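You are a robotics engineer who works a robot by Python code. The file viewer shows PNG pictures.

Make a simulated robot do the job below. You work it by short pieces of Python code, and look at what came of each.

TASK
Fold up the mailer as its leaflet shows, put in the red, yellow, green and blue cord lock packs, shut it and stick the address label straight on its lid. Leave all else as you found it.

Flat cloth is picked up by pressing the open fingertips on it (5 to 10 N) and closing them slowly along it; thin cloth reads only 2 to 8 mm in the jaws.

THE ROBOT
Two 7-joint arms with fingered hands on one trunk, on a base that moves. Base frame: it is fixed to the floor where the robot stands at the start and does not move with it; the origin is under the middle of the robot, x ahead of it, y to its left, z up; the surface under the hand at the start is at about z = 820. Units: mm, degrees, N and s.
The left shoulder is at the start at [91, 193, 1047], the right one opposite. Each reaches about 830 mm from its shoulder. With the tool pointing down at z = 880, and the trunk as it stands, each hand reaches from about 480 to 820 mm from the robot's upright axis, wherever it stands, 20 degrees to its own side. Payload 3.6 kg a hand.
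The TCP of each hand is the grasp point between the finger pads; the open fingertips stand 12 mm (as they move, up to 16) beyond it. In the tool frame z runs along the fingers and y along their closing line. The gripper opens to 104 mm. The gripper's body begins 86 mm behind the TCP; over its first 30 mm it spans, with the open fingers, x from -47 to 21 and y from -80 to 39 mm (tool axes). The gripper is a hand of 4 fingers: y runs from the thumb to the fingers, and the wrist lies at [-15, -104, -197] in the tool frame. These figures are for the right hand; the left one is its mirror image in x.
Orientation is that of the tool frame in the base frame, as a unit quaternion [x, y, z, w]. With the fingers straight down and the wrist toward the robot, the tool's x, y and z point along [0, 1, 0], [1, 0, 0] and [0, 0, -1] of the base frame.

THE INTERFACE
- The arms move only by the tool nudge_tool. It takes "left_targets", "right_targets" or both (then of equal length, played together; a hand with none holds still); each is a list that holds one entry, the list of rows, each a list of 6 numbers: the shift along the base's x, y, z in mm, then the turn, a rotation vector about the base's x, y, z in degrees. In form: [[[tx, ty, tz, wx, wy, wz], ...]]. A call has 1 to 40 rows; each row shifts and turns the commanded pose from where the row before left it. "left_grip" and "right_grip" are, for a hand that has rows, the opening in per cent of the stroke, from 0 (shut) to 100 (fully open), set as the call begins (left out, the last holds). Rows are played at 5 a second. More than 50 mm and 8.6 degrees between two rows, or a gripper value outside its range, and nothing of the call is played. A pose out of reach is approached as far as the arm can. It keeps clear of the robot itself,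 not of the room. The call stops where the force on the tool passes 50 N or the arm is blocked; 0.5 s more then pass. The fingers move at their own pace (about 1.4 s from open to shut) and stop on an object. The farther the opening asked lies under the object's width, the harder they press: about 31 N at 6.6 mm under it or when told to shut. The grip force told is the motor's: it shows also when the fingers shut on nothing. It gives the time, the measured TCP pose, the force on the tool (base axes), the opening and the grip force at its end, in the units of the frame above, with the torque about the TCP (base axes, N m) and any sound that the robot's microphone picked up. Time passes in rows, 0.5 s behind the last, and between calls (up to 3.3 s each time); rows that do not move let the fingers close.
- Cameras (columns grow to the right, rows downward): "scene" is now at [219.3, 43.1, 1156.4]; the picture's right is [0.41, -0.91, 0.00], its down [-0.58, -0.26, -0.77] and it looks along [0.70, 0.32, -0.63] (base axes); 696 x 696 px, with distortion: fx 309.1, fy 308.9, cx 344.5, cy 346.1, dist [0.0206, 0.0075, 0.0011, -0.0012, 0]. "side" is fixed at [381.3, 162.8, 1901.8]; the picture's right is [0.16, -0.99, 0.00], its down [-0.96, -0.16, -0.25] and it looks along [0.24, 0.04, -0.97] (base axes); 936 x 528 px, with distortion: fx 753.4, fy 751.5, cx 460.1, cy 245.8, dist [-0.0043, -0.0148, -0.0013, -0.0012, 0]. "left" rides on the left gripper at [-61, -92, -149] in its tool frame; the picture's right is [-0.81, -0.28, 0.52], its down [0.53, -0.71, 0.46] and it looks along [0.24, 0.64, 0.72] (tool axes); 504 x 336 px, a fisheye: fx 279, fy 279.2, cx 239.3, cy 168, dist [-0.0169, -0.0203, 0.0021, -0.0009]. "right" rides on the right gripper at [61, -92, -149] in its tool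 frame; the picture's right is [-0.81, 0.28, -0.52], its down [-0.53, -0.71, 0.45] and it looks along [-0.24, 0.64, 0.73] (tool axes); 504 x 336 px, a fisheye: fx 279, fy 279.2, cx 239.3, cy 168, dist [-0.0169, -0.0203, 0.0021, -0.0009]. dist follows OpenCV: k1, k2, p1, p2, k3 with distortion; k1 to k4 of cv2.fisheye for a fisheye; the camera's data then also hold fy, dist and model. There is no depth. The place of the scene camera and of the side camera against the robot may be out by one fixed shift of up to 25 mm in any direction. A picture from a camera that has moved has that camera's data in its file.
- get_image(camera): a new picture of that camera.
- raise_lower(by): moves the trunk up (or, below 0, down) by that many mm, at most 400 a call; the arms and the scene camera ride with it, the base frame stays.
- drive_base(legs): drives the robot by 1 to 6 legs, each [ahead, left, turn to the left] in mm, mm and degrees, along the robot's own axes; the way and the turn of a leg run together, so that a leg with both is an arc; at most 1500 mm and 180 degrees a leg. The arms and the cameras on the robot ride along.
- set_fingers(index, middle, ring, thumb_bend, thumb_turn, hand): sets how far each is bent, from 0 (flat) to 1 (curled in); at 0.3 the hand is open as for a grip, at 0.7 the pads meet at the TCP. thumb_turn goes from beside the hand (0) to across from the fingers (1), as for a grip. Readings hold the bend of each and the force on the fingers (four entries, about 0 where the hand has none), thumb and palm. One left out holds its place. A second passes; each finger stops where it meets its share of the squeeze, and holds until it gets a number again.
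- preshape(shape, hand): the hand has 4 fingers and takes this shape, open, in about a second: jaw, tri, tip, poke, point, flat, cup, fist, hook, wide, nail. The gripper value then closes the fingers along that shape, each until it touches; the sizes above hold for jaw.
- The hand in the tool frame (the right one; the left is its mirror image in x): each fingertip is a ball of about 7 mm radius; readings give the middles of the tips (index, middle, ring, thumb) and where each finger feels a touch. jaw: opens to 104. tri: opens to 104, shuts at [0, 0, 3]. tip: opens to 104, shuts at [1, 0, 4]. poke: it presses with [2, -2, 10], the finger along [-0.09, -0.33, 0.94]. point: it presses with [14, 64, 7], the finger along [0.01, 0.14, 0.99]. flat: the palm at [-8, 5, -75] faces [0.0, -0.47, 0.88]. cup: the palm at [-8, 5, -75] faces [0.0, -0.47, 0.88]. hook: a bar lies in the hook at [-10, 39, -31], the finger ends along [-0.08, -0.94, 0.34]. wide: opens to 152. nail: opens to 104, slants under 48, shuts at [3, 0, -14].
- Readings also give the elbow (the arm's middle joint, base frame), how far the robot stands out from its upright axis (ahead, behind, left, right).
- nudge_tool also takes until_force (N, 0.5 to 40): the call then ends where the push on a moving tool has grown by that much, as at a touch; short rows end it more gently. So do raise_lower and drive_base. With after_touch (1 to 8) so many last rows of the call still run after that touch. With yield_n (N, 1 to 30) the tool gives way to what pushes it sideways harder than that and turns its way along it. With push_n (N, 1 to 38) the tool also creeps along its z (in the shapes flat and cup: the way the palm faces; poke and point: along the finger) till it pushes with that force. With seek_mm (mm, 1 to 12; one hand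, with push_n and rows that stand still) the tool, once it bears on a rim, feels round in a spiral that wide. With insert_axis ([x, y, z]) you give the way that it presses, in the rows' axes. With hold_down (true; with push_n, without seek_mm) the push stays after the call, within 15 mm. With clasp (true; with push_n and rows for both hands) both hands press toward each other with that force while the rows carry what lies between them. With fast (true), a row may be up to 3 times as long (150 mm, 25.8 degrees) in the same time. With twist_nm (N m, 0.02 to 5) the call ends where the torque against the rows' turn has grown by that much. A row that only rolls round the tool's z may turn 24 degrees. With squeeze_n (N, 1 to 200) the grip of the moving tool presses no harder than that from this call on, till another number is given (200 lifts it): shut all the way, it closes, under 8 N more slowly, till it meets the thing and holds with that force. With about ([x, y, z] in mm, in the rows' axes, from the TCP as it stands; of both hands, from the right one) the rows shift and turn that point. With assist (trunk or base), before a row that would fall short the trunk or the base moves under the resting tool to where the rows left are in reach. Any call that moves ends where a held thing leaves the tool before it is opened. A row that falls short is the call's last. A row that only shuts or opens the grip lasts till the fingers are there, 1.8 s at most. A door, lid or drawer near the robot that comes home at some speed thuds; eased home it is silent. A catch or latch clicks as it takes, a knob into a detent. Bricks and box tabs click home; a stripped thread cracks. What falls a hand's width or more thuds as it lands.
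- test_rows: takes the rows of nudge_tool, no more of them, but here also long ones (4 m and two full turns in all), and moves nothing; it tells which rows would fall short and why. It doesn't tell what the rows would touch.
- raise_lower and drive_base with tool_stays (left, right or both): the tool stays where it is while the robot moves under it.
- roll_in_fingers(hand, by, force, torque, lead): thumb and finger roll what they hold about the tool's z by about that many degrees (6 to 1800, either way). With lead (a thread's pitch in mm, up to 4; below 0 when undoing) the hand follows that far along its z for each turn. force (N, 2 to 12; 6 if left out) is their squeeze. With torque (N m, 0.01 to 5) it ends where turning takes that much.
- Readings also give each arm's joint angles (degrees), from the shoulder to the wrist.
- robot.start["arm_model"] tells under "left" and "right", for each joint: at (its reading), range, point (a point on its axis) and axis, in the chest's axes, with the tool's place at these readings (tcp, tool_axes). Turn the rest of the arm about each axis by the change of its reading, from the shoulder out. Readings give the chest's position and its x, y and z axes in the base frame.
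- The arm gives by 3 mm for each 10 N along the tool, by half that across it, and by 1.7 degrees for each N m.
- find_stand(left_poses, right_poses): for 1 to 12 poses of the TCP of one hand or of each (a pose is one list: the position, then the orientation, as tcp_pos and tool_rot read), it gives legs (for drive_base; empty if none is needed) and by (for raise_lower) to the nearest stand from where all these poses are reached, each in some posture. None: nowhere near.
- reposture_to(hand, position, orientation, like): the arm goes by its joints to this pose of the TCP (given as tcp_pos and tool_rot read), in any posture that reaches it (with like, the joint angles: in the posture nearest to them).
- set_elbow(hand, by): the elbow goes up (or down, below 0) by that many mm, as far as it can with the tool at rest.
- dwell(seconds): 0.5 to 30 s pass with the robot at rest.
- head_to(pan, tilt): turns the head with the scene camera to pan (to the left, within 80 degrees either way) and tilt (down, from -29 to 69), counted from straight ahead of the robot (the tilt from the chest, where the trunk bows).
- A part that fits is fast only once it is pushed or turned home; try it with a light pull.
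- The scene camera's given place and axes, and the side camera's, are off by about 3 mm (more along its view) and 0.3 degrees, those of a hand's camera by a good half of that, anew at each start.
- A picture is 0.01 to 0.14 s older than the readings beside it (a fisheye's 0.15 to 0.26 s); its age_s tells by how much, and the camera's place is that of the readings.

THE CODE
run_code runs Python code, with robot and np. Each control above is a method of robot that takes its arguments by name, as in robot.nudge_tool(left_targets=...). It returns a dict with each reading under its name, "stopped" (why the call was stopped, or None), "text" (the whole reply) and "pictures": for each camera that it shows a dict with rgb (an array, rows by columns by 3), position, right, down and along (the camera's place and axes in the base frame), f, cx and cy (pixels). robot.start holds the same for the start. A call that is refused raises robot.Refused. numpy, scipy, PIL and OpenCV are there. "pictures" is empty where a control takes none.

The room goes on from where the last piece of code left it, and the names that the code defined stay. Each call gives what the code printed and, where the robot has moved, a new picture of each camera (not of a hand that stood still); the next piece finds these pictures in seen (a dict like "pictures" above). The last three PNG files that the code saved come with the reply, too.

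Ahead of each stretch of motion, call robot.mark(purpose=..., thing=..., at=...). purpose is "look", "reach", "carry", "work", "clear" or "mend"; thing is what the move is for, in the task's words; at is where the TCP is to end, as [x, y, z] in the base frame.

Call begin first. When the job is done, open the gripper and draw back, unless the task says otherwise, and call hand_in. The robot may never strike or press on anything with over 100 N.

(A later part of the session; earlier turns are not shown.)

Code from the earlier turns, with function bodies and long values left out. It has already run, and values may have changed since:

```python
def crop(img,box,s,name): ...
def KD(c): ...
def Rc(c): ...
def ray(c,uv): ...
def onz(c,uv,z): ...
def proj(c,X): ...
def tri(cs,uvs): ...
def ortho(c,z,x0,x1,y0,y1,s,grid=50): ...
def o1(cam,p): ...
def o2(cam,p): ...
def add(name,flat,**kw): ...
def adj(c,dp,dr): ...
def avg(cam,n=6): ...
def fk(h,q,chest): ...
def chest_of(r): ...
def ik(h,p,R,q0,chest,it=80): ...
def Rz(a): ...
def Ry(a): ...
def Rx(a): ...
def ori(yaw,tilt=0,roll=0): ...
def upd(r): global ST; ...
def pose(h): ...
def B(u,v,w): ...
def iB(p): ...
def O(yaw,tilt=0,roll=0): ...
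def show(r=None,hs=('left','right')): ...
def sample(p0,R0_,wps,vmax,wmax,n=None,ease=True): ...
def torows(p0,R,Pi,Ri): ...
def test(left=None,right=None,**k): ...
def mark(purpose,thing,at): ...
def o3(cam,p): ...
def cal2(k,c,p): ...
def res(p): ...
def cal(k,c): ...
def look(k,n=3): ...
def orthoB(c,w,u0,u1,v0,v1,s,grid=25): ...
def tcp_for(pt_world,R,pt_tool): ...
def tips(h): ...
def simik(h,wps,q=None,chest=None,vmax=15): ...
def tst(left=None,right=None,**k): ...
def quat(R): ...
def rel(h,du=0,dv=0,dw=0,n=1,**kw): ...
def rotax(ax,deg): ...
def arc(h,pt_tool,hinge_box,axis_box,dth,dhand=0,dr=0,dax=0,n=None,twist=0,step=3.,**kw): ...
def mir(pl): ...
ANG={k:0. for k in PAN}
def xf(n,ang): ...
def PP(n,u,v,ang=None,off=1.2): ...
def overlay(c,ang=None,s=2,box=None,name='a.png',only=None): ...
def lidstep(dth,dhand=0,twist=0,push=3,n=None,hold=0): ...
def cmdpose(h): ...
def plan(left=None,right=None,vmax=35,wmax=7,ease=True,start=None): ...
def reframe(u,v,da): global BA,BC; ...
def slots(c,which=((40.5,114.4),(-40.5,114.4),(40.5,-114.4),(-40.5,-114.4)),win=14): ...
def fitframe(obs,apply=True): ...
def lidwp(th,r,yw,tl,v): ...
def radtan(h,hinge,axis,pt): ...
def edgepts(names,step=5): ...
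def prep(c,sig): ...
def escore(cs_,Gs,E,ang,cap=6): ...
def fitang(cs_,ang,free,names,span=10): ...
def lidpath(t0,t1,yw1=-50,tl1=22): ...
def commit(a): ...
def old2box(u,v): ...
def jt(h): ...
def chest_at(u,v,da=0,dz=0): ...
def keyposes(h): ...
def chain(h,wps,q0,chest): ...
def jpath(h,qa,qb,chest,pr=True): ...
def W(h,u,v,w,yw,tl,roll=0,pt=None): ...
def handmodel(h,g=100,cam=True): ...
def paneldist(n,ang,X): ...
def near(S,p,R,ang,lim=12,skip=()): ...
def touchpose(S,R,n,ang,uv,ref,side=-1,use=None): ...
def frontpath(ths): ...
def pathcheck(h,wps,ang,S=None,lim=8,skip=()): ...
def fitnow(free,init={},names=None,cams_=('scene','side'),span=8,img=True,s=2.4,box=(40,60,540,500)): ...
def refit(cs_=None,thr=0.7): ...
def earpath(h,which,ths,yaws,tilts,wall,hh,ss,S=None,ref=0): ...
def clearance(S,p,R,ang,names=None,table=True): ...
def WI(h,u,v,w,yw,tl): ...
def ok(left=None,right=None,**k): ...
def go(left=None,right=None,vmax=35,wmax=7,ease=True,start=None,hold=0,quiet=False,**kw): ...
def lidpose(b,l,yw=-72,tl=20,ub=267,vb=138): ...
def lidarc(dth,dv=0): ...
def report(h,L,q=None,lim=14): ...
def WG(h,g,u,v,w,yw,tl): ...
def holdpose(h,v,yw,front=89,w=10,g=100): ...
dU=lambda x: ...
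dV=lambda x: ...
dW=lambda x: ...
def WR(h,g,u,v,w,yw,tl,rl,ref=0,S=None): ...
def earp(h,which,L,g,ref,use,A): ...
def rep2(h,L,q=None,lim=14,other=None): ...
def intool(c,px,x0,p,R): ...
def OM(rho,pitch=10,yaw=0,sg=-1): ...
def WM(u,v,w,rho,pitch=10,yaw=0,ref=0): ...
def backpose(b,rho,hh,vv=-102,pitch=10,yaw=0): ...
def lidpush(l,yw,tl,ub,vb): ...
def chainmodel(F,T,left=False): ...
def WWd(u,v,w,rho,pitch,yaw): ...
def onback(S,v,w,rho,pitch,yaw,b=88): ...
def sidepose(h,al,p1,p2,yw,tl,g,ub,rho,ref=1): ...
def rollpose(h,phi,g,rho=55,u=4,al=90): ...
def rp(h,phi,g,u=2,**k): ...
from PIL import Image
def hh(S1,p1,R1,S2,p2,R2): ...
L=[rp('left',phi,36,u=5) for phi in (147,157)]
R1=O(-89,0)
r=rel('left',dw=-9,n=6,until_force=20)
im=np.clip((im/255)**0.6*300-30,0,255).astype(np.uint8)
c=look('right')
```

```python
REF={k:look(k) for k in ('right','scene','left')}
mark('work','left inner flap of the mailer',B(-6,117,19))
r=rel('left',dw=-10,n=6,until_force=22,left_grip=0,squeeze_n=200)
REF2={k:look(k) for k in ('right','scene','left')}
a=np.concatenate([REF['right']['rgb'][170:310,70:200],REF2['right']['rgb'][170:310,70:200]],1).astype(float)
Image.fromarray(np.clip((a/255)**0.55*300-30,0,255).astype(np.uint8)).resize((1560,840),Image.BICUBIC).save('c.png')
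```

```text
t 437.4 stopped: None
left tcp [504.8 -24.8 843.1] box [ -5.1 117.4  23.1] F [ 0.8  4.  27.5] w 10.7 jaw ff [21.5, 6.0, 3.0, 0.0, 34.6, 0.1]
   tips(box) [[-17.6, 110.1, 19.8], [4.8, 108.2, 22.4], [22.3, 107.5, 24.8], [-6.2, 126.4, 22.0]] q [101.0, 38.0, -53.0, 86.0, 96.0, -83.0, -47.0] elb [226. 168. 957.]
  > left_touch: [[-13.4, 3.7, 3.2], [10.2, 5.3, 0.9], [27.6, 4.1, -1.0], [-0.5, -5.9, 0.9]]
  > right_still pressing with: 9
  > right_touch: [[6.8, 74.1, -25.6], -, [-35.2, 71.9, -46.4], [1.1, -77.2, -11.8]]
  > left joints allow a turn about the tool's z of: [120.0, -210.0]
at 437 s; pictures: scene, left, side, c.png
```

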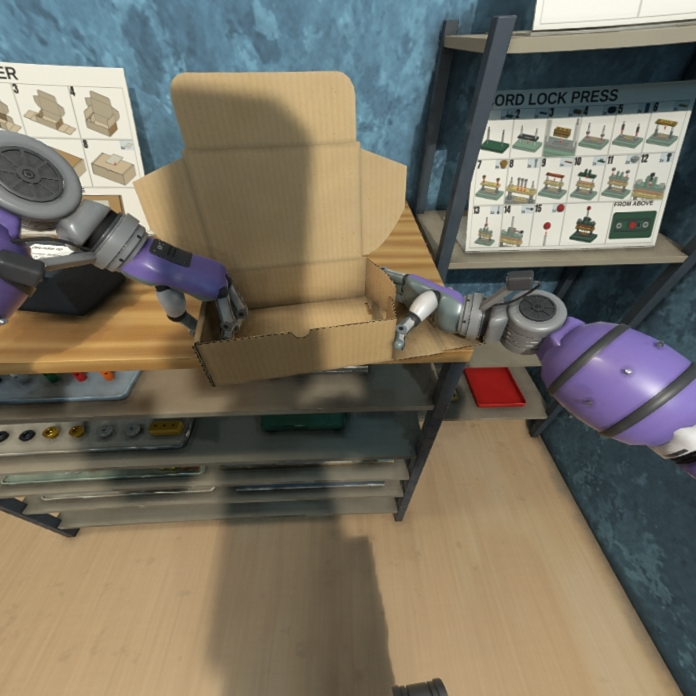

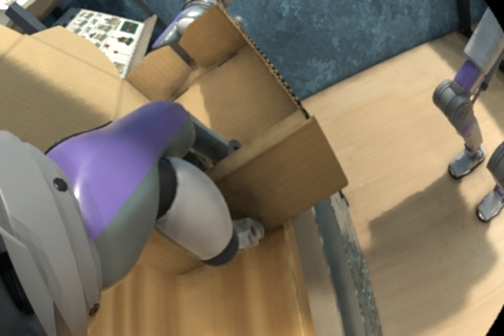

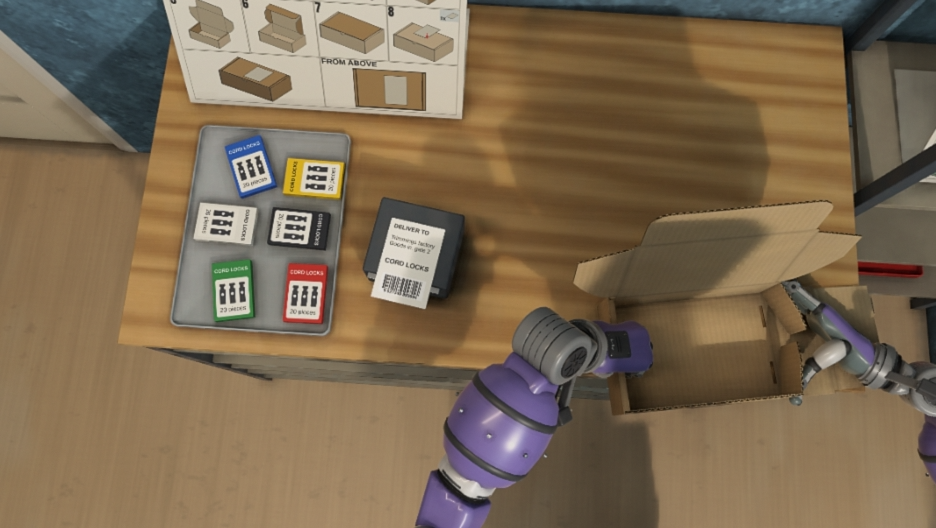

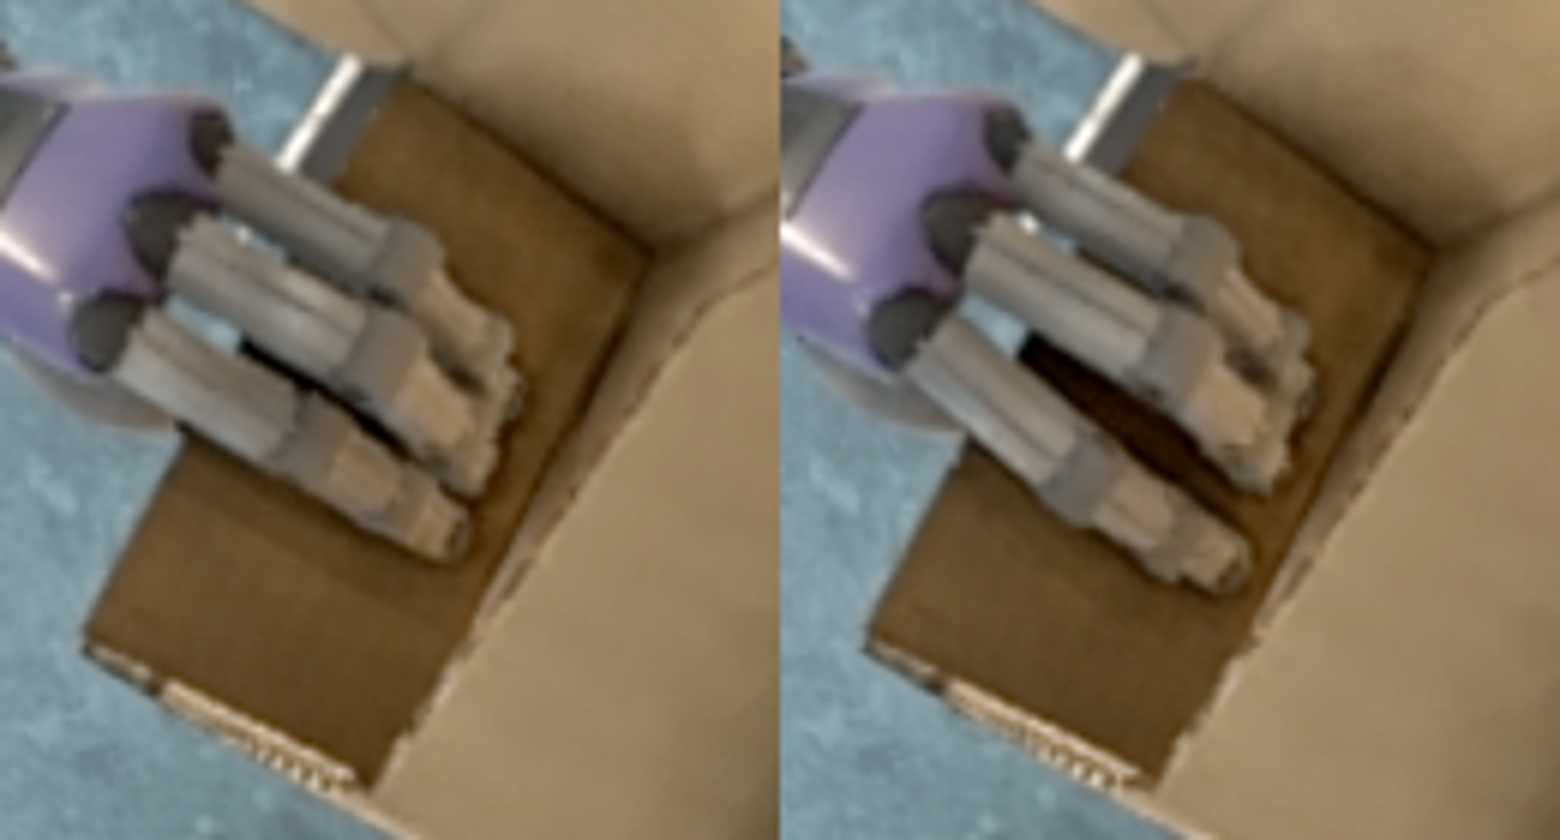

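```python
mark('clear','left inner flap of the mailer',B(-6,117,22))
r=rel('left',dw=7,n=2,left_grip=30)
def rc(c):
    a=c['rgb'][170:310,70:200].astype(float); return np.clip((a/255)**0.55*300-30,0,255).astype(np.uint8)
c1=look('right'); s1=look('scene')
r=upd(robot.dwell(seconds=4)); show(r)
c2=look('right'); s2=look('scene')
Image.fromarray(np.concatenate([rc(c1),rc(c2)],1)).resize((1560,840),Image.BICUBIC).save('c.png')
def sc(c):
    a=c['rgb'][280:380,180:270].astype(float); return np.clip((a/255)**0.55*330-40,0,255).astype(np.uint8)
Image.fromarray(np.concatenate([sc(s1),sc(s2)],1)).resize((1620,900),Image.BICUBIC).save('b.png')
```

```text
t 438.2 stopped: None
left tcp [504.6 -24.1 834.6] box [ -5.2 118.1  14.6] F [-0.5  0.2 -0.3] w 21.9 jaw ff [0.0, 0.0, 0.1, 0.0, 0.0, 0.1]
   tips(box) [[-19.8, 104.4, 11.4], [5.1, 102.2, 13.4], [23.3, 103.3, 14.4], [-6.2, 133.4, 12.7]] q [100.0, 38.0, -54.0, 86.0, 96.0, -83.0, -48.0] elb [230. 169. 953.]
  > right_still pressing with: 9
  > right_touch: [[6.9, 73.8, -24.7], -, [-35.1, 70.6, -46.7], [0.1, -79.2, -12.4]]
  > left joints allow a turn about the tool's z of: [120.0, -210.0]
t 442.4 stopped: None
left tcp [504.7 -23.8 834.7] box [ -5.  118.4  14.7] F [ 0.7  0.  -0.2] w 32.4 jaw ff [0.4, 0.1, 0.0, 0.0, 0.0, 0.1]
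   tips(box) [[-11.4, 95.5, 10.8], [6.3, 96.3, 11.5], [23.5, 95.7, 14.4], [-5.0, 141.9, 11.6]] q [100.0, 38.0, -54.0, 86.0, 96.0, -83.0, -48.0] elb [230. 169. 953.]
right tcp [ 568.  -233.1  852. ] box [   2.5 -100.1   32. ] F [-0.  -1.6 10.3] w 152.1 wide ff [1.5, 0.0, 2.2, 0.1, 1.9, 3.3]
   tips(box) [[85.3, -105.8, 39.4], [86.6, -108.0, 21.7], [86.7, -113.7, 6.4], [-79.6, -123.7, 34.8]] q [61.0, 46.0, -31.0, 94.0, 124.0, -36.0, 13.0] elb [ 299. -615.  858.]
  > left_mean force: [-0.06, -0.2, 0.63]
  > left_touch: [[-10.8, 23.7, 11.8], -, -, -]
  > right_mean force: [0.33, -2.74, 9.2]
  > right_still pressing with: 9
  > right_touch: [[7.3, 74.4, -24.8], -, [-35.3, 70.5, -46.7], [0.2, -79.0, -11.7]]
at 442 s; pictures: scene, left, side, c.png, b.png
```

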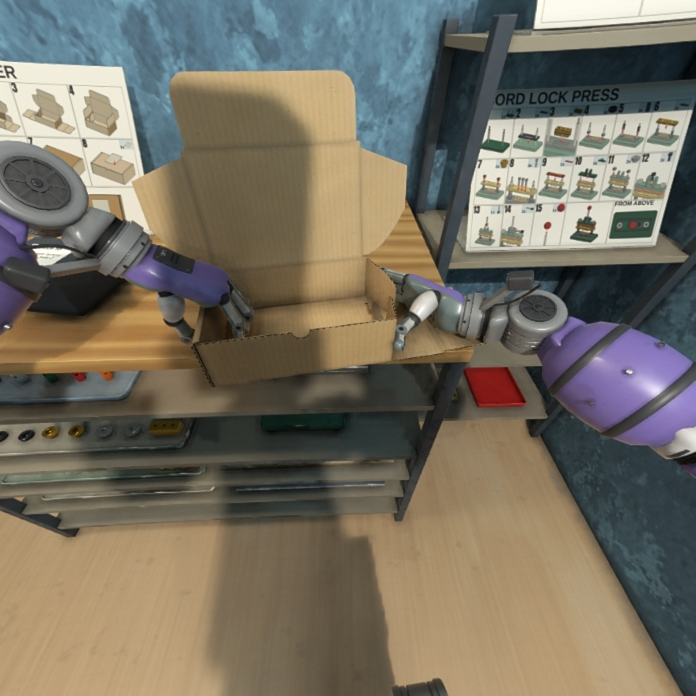

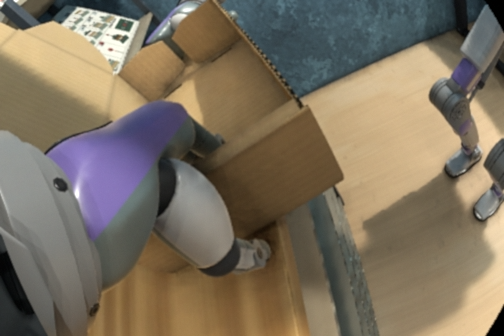

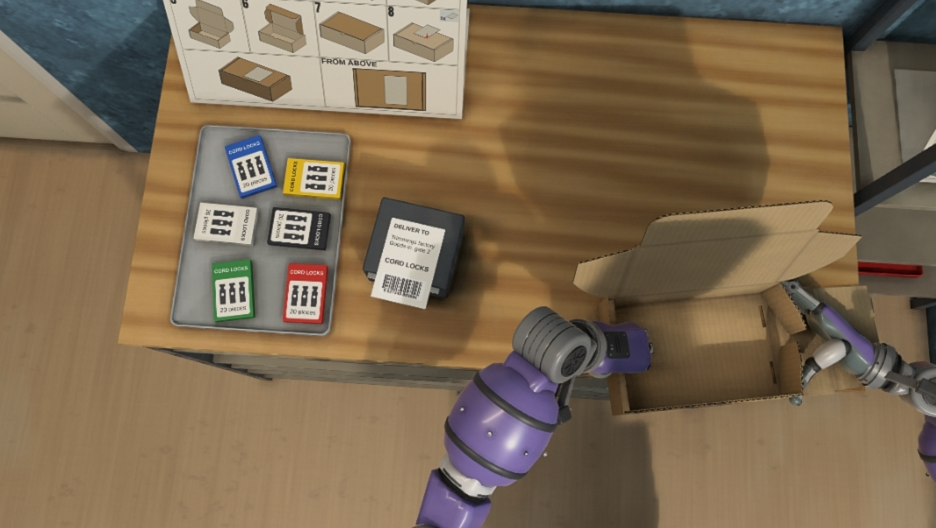

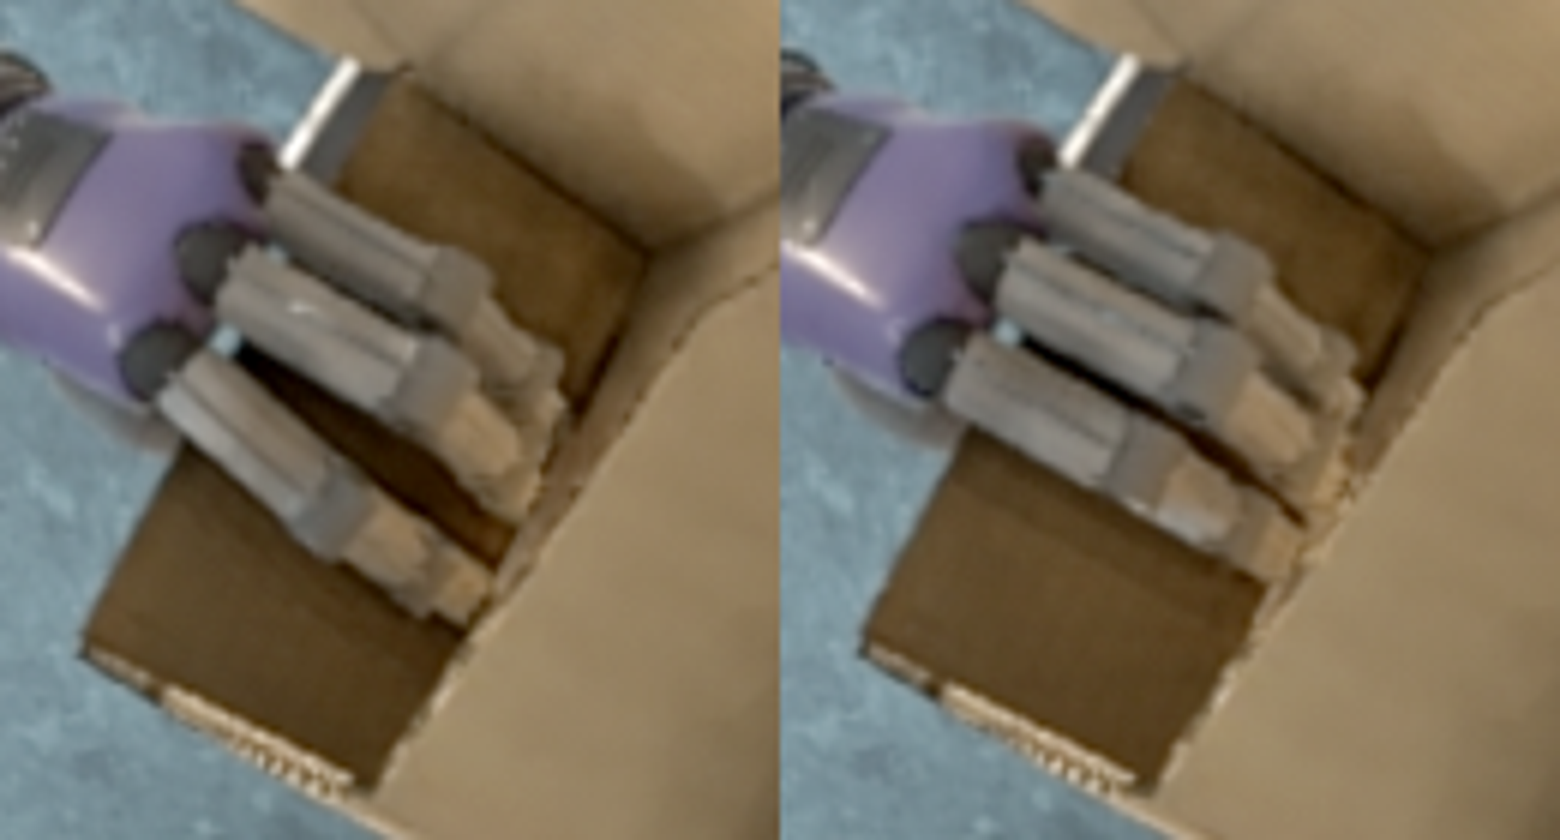

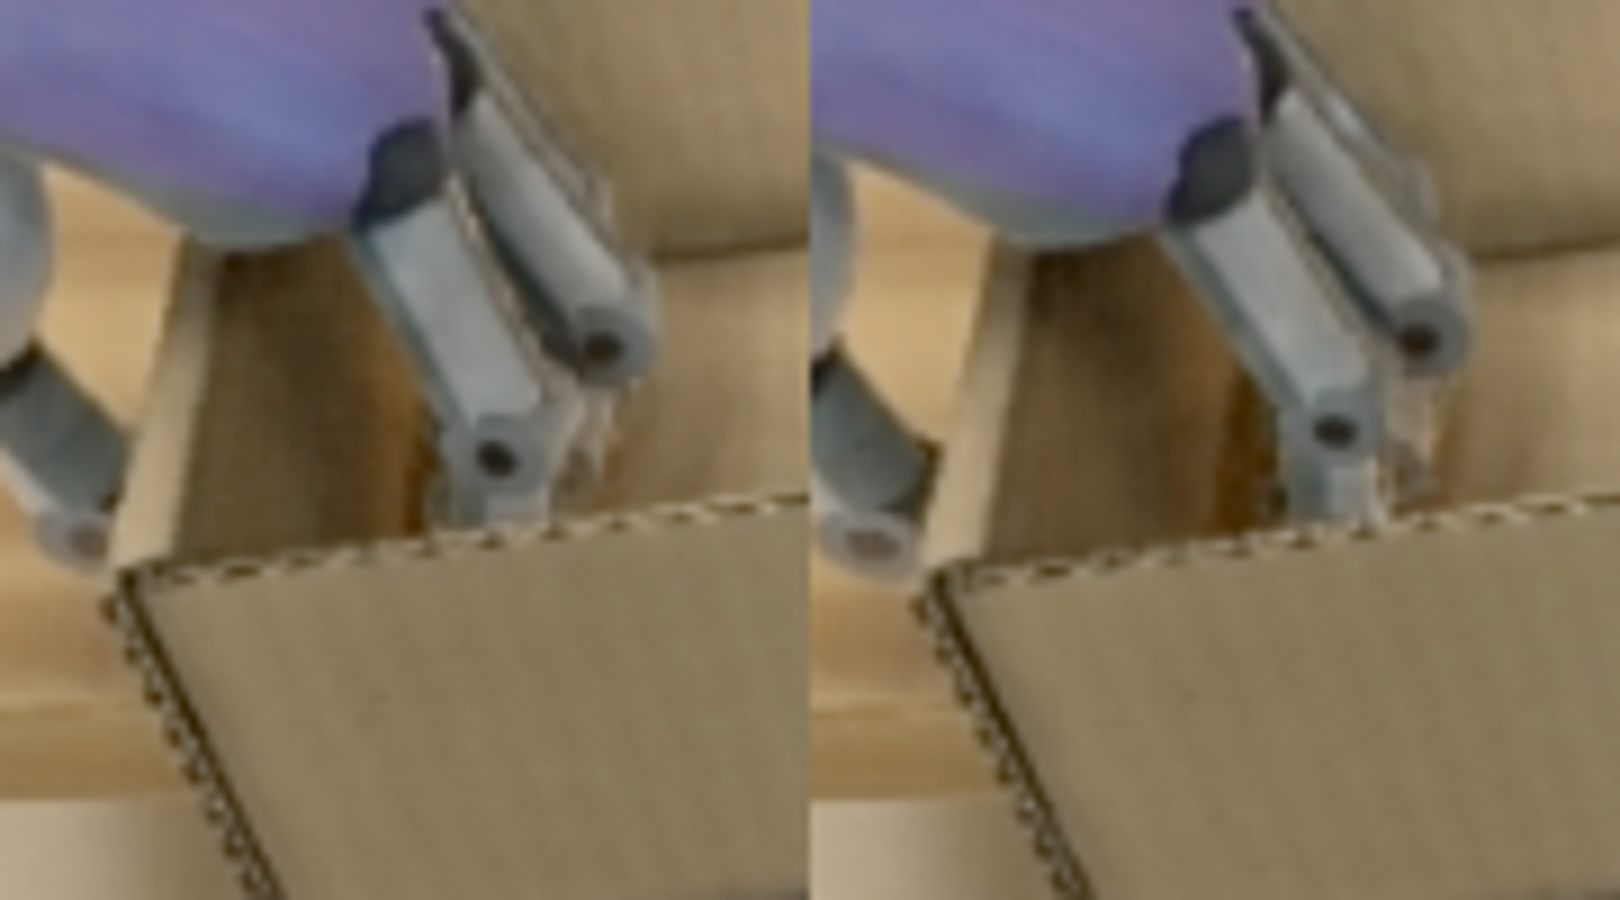

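```python
commit({'oL':89,'sL':90,'iL':91})
p0,R0_=WG('left',100,14,50,15,-88,-2)
print(near(handmodel('left',100),p0,R0_,ANG,25))
mark('work','mailer (hold it down)',p0-np.array([0,0,6]))
p,R=pose('left')
r=go(left=[(p+dW(6)+dV(-1),R),(p0,R0_)],vmax=4,wmax=3,left_grip=100)
if max(r['left_finger forces'])<1.5:
    r=rel('left',dw=-12,n=4,until_force=8)
    r=upd(robot.nudge_tool(left_targets=[[[0]*6]*4],push_n=20,hold_down=True)); show(r)
```

```text
{'base': (6, 1), 'oL': (24, 31), 'sL': (20, 31), 'iL': (20, 31), 'table': (8, 1)}
t 444.1 stopped: None
left tcp [512.3 -32.2 841.5] box [  0.2 108.3  21.5] F [-0.2 -0.1 -0.8] w 103.2 jaw ff [0.1, 0.1, 0.0, 0.1, 0.0, 0.0]
   tips(box) [[-3.4, 50.9, 17.1], [14.0, 49.7, 15.3], [30.2, 49.4, 19.1], [-1.9, 167.3, 22.1]] q [102.0, 36.0, -55.0, 85.0, 94.0, -84.0, -44.0] elb [237. 162. 960.]
  > right_still pressing with: 9
  > right_touch: [[7.1, 74.1, -25.0], -, [-34.2, 71.0, -46.7], [0.9, -79.1, -12.5]]
  > left joints allow a turn about the tool's z of: [120.0, -210.0]
t 445.7 stopped: stopped in row 4 (left hand): the force on the tool changed by as much as was asked; the commanded pose now lies on the row's line, as far along as the tool got
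left tcp [513.6 -33.1 836.2] box [  1.2 107.1  16.2] F [1.1 1.1 0.6] w 103.1 jaw ff [0.1, 1.0, 0.1, 0.0, 0.0, 0.0]
   tips(box) [[-2.3, 49.6, 12.2], [15.1, 48.5, 10.3], [31.4, 48.2, 14.2], [-1.0, 166.1, 16.4]] q [102.0, 36.0, -54.0, 85.0, 94.0, -83.0, -45.0] elb [238. 161. 956.]
  > left_touch: [-, [9.3, 61.5, 11.0], -, -]
  > right_still pressing with: 9
  > right_touch: [[7.2, 74.6, -25.9], -, [-35.0, 71.1, -47.0], [0.4, -79.0, -11.7]]
  > left joints allow a turn about the tool's z of: [120.0, -210.0]
  > stopped in row 4 (left hand): the force on the tool changed by as much as was asked; the commanded pose now lies on the row's line, as far along as the tool got
t 447.0 stopped: None
left tcp [513.3 -33.6 833.8] box [  0.8 106.7  13.8] F [-1.3  2.4 18.2] w 102.2 jaw ff [0.0, 18.6, 0.0, 0.0, 0.0, 0.0]
   tips(box) [[-2.6, 49.1, 11.5], [13.1, 47.6, 10.9], [31.1, 47.8, 14.1], [-1.5, 165.7, 12.1]] q [100.0, 37.0, -54.0, 85.0, 94.0, -82.0, -46.0] elb [231. 163. 953.]
right tcp [ 567.8 -233.2  852.2] box [   2.3 -100.2   32.2] F [ 2.  -3.   8.7] w 151.7 wide ff [1.9, 0.0, 2.0, 0.0, 1.7, 3.1]
   tips(box) [[86.4, -106.3, 39.7], [86.4, -108.2, 22.1], [88.4, -114.0, 6.4], [-79.5, -122.4, 34.7]] q [61.0, 46.0, -31.0, 94.0, 124.0, -36.0, 13.0] elb [ 297. -616.  860.]
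  > left_mean force: [-0.79, 1.8, 13.53]
  > left_still pressing with: 20
  > left_touch: [-, [7.5, 61.9, 10.3], -, -]
  > right_mean force: [2.09, -2.47, 8.95]
  > right_still pressing with: 9
  > right_touch: [[6.6, 73.8, -24.7], -, [-35.5, 71.5, -45.9], [-0.6, -78.0, -11.8]]
  > left joints allow a turn about the tool's z of: [120.0, -210.0]
at 447 s; pictures: scene, left, side
```

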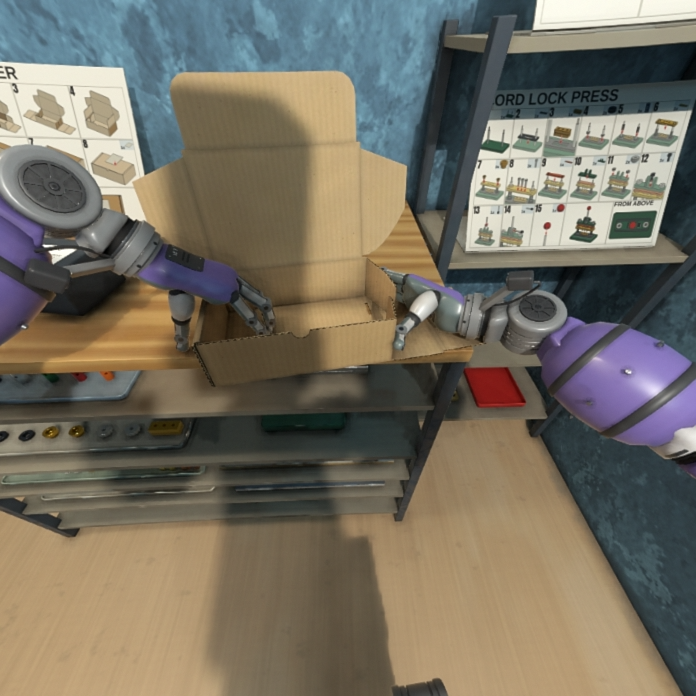

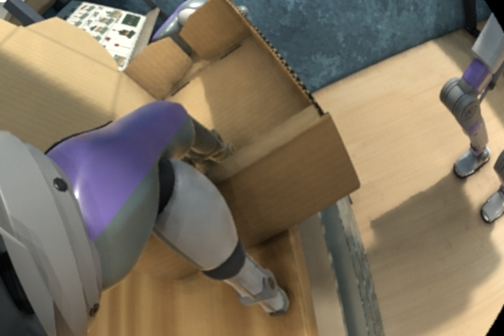

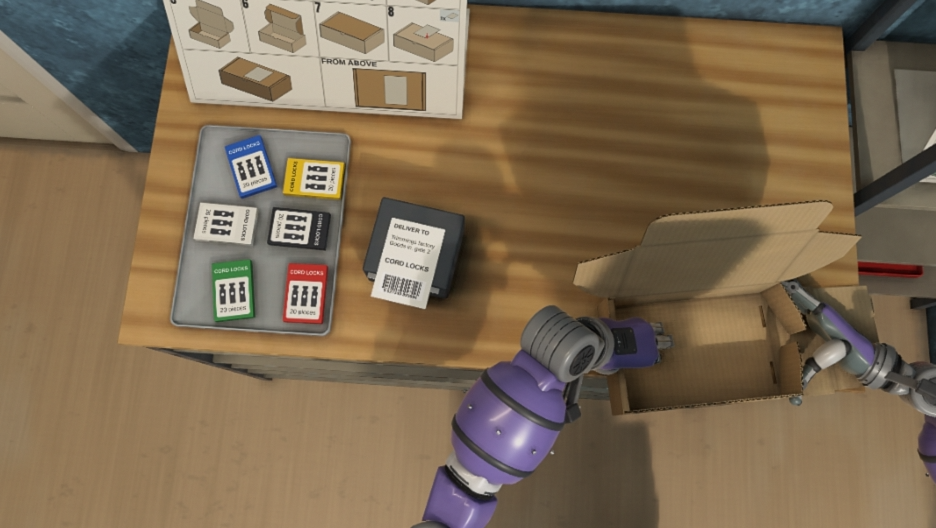

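```python
p,R=pose('right'); pc,Rc=cmdpose('right')
mark('reach','right ears of the mailer',B(0,-138,45))
r=go(right=[(p+dW(14)+dV(-3),R),(p+dW(21)+dV(-38)+dU(-2),R)],vmax=8,wmax=3)
cs=fitnow(['front','back','lid','eFR','eBR'],{'front':85,'back':83},cams_=('scene','side','right'),span=10)
```

```text
t 449.3 stopped: None
right tcp [ 575.4 -270.3  872.5] box [   0.1 -138.    52.5] F [-0.1 -0.4  0.3] w 152.1 wide ff [0.0, 0.0, 0.0, 0.0, 0.0, 0.0]
   tips(box) [[83.9, -144.9, 59.3], [84.1, -145.9, 41.9], [84.0, -150.9, 26.8], [-81.7, -160.3, 55.6]] q [61.0, 50.0, -27.0, 94.0, 127.0, -41.0, 13.0] elb [ 296. -632.  871.]
  > left_still pressing with: 20
  > left_touch: [-, [8.3, 61.9, 10.6], -, -]
  > right joints allow a turn about the tool's z of: [140.0, -90.0]
Traceback (most recent call last):
  File "code62", line 9, in fitnow
    cs_=[look(k) for k in cams_]
         ~~~~^^^
  File "code13", line 30, in look
    def look(k,n=3): return cal(k,avg(k,n))
                            ~~~^^^^^^^^^^^^
  File "code13", line 29, in cal
    def cal(k,c): return cal2(k,c,CP)
                         ~~~~^^^^^^^^
  File "code13", line 10, in cal2
    i=cams.index(k); R=Rc(c); sh=p[24:27] if i<2 else np.zeros(3)
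                       ~~^^^
TypeError: 'numpy.ndarray' object is not callable
at 449 s; pictures: scene, right, side
```

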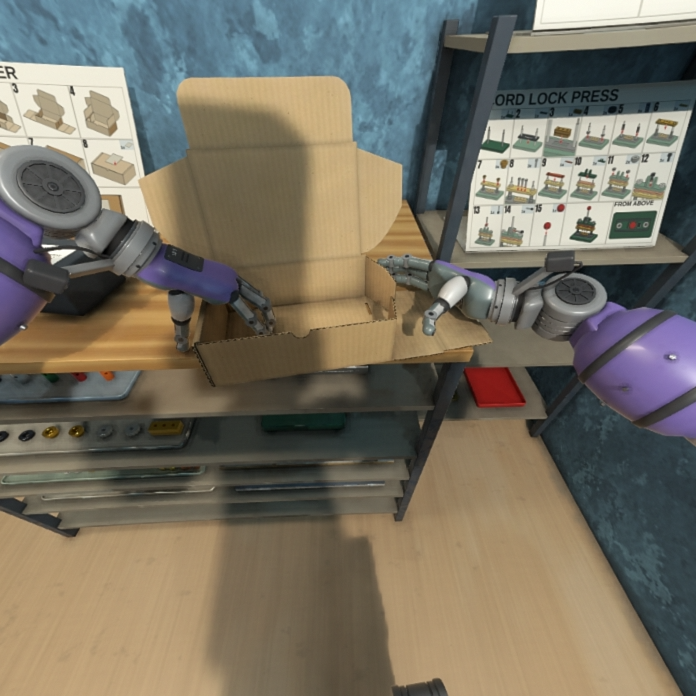

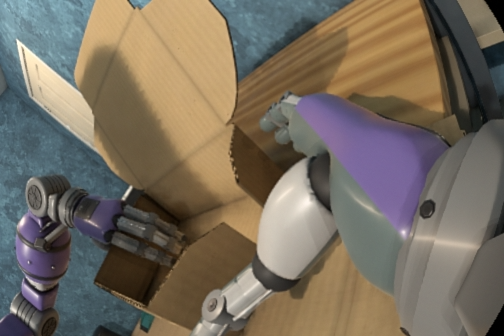

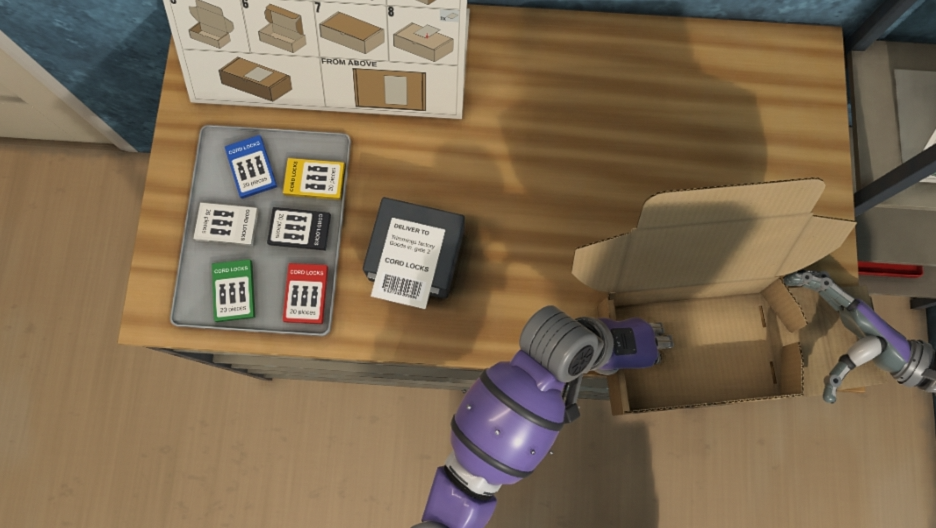

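```python
import linecache,re,types
src={k:''.join(v[2]) for k,v in linecache.cache.items() if k.startswith('code') and len(v)==4}
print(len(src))
defs={}
for k in sorted(src,key=lambda s:int(s[4:])):
    for m in re.finditer(r'^def (\w+)\(',src[k],re.M): defs.setdefault(m.group(1),[]).append(k)
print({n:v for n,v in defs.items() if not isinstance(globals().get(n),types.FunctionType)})
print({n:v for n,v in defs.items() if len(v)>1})
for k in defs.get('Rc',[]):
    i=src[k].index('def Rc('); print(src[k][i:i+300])
```

```text
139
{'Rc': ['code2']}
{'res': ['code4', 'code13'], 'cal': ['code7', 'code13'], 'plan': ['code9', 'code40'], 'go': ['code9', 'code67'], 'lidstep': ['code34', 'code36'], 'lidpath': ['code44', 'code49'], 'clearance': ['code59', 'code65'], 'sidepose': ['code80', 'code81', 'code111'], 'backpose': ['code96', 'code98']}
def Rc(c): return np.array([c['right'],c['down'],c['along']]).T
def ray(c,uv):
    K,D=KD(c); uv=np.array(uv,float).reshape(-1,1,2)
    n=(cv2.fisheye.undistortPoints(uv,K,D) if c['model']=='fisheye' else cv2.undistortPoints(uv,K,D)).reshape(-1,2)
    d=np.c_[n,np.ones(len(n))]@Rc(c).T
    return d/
at 449 s; pictures: none, as the robot has not moved
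```

```python
def Rc(c): return np.array([c['right'],c['down'],c['along']]).T
cs=fitnow(['front','back','lid','eFR','eBR','oR'],{'front':88,'back':85},cams_=('scene','side','right'),span=8)
```

```text
{'front': 89.2, 'back': 82.6, 'lid': -11.9, 'eFR': 76.9, 'eBR': 67.4, 'oR': -0.1} 1.757
at 449 s; pictures: a.png, b.png, c.png
```

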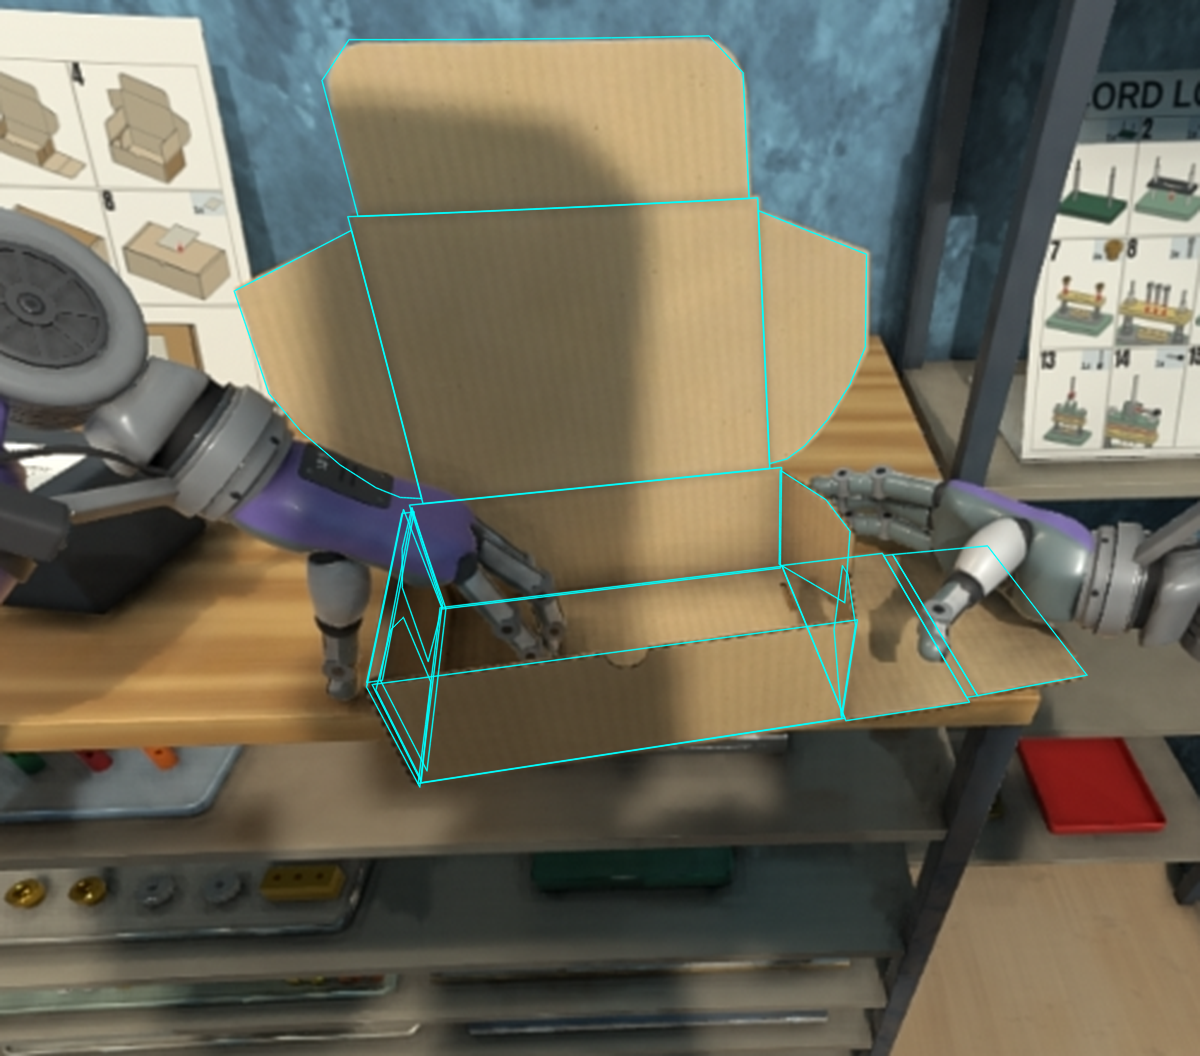

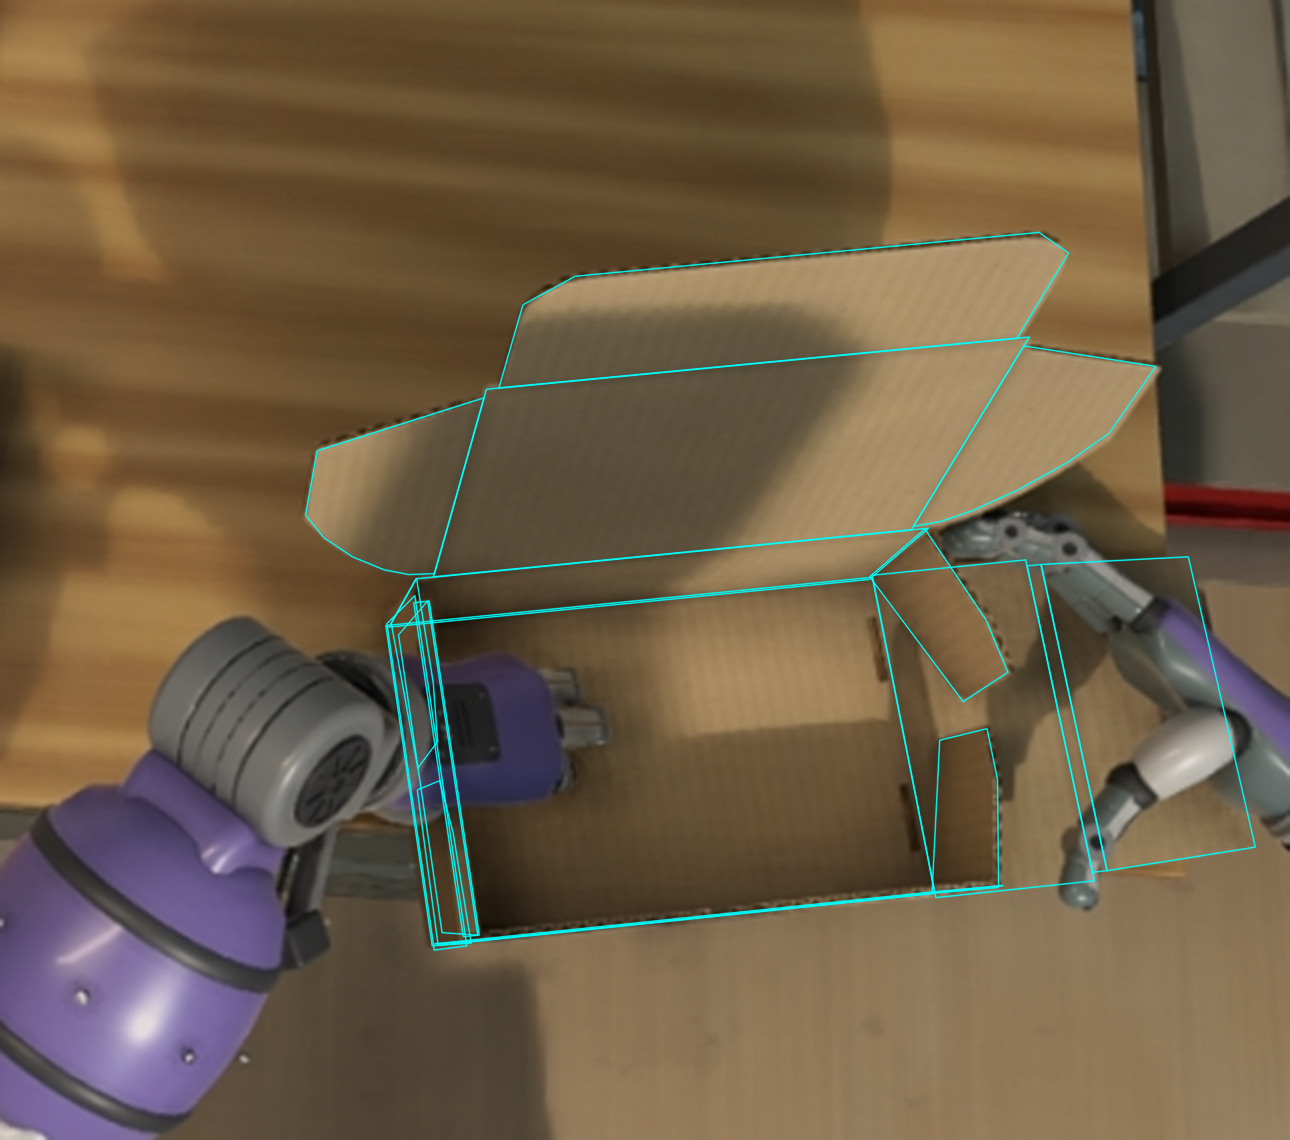

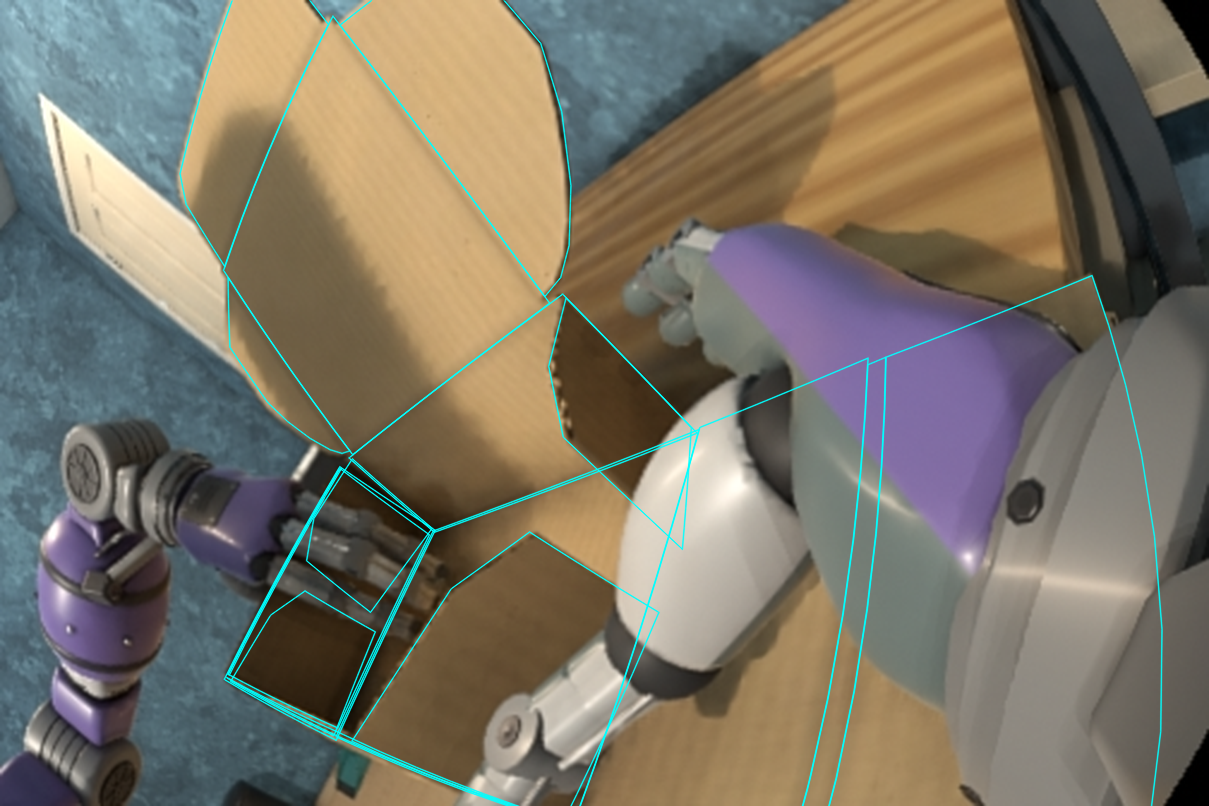

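```python
p,R=pose('right'); S65=handmodel('right',64)
def earang(n,S,p,R):
    for th in np.arange(140,50,-1.):
        if clearance(S,p,R,{**ANG,n:th},[n])[n][0]<=0: return th
for v in (-138,-125,-115,-108,-102,-96):
    pp=B(4,v,44); print(v,earang('eBR',S65,pp,R),earang('eFR',S65,pp,R),iB(pp+S65[:4,:3]@R.T).round().tolist(),near(S65,pp,R,ANG,10,('eBR','eFR')))
```

```text
-138 84.0 72.0 [[43.0, -130.0, 49.0], [44.0, -132.0, 32.0], [45.0, -138.0, 16.0], [-37.0, -139.0, 44.0]] {'oR': (7, 2), 'sR': (8, 20), 'iR': (7, 31), 'table': (9, 2)}
-125 103.0 90.0 [[43.0, -117.0, 49.0], [44.0, -119.0, 32.0], [45.0, -125.0, 16.0], [-37.0, -126.0, 44.0]] {'base': (8, 2), 'oR': (7, 2), 'sR': (8, 21), 'iR': (7, 31), 'table': (9, 2)}
-115 117.0 105.0 [[43.0, -107.0, 49.0], [44.0, -109.0, 32.0], [45.0, -115.0, 16.0], [-37.0, -116.0, 44.0]] {'base': (7, 2), 'oR': (7, 2), 'sR': (8, 31), 'iR': (7, 31), 'table': (9, 2)}
-108 127.0 115.0 [[43.0, -100.0, 49.0], [44.0, -102.0, 32.0], [45.0, -108.0, 16.0], [-37.0, -109.0, 44.0]] {'base': (7, 2), 'oR': (8, 19), 'sR': (7, 31), 'iR': (7, 31), 'table': (9, 2)}
-102 133.0 122.0 [[43.0, -94.0, 49.0], [44.0, -96.0, 32.0], [45.0, -102.0, 16.0], [-37.0, -103.0, 44.0]] {'base': (7, 2), 'oR': (7, 31), 'sR': (7, 31), 'iR': (8, 31), 'table': (9, 2)}
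-96 139.0 129.0 [[43.0, -88.0, 49.0], [44.0, -90.0, 32.0], [45.0, -96.0, 16.0], [-37.0, -97.0, 44.0]] {'base': (7, 2), 'oR': (7, 31), 'sR': (8, 31), 'table': (9, 2)}
at 449 s; pictures: none, as the robot has not moved
```

```python
mark('work','right ears of the mailer',B(4,-104,46))
r=go(right=[(B(2,-135,48),R),(B(4,-122,46),R),(B(4,-104,46),R)],vmax=6,wmax=3,right_grip=44)
c=look('scene')
print(onz(c,[[545,435],[620,545],[690,650]],0))
cs=fitnow(['front','back','eFR','eBR'],{'eFR':118,'eBR':130},cams_=('scene','side'),span=10)
```

```text
t 451.5 stopped: None
right tcp [ 571.2 -235.5  865.6] box [   5.  -103.3   45.6] F [-0.  -0.5  0.2] w 36.5 wide ff [0.0, 0.1, 0.8, 0.0, 0.2, 0.1]
   tips(box) [[24.7, -98.2, 50.0], [34.5, -99.8, 34.0], [44.6, -104.1, 18.6], [-1.4, -105.8, 47.5]] q [63.0, 47.0, -31.0, 95.0, 123.0, -36.0, 17.0] elb [ 300. -620.  862.]
  > left_still pressing with: 20
  > left_touch: [-, [7.9, 61.8, 11.7], -, -]
  > right_touch: [-, -, [-23.0, 42.3, 7.3], -]
  > right joints allow a turn about the tool's z of: [140.0, -90.0]
[[  879.27  -982.66     0.  ]
 [  514.94 -1060.31     0.  ]
 [  300.15 -1096.8      0.  ]]
{'front': 83.2, 'back': 82.5, 'eFR': 121.1, 'eBR': 119.1} 1.15
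at 453 s; pictures: scene, right, side, a.png, b.png
```

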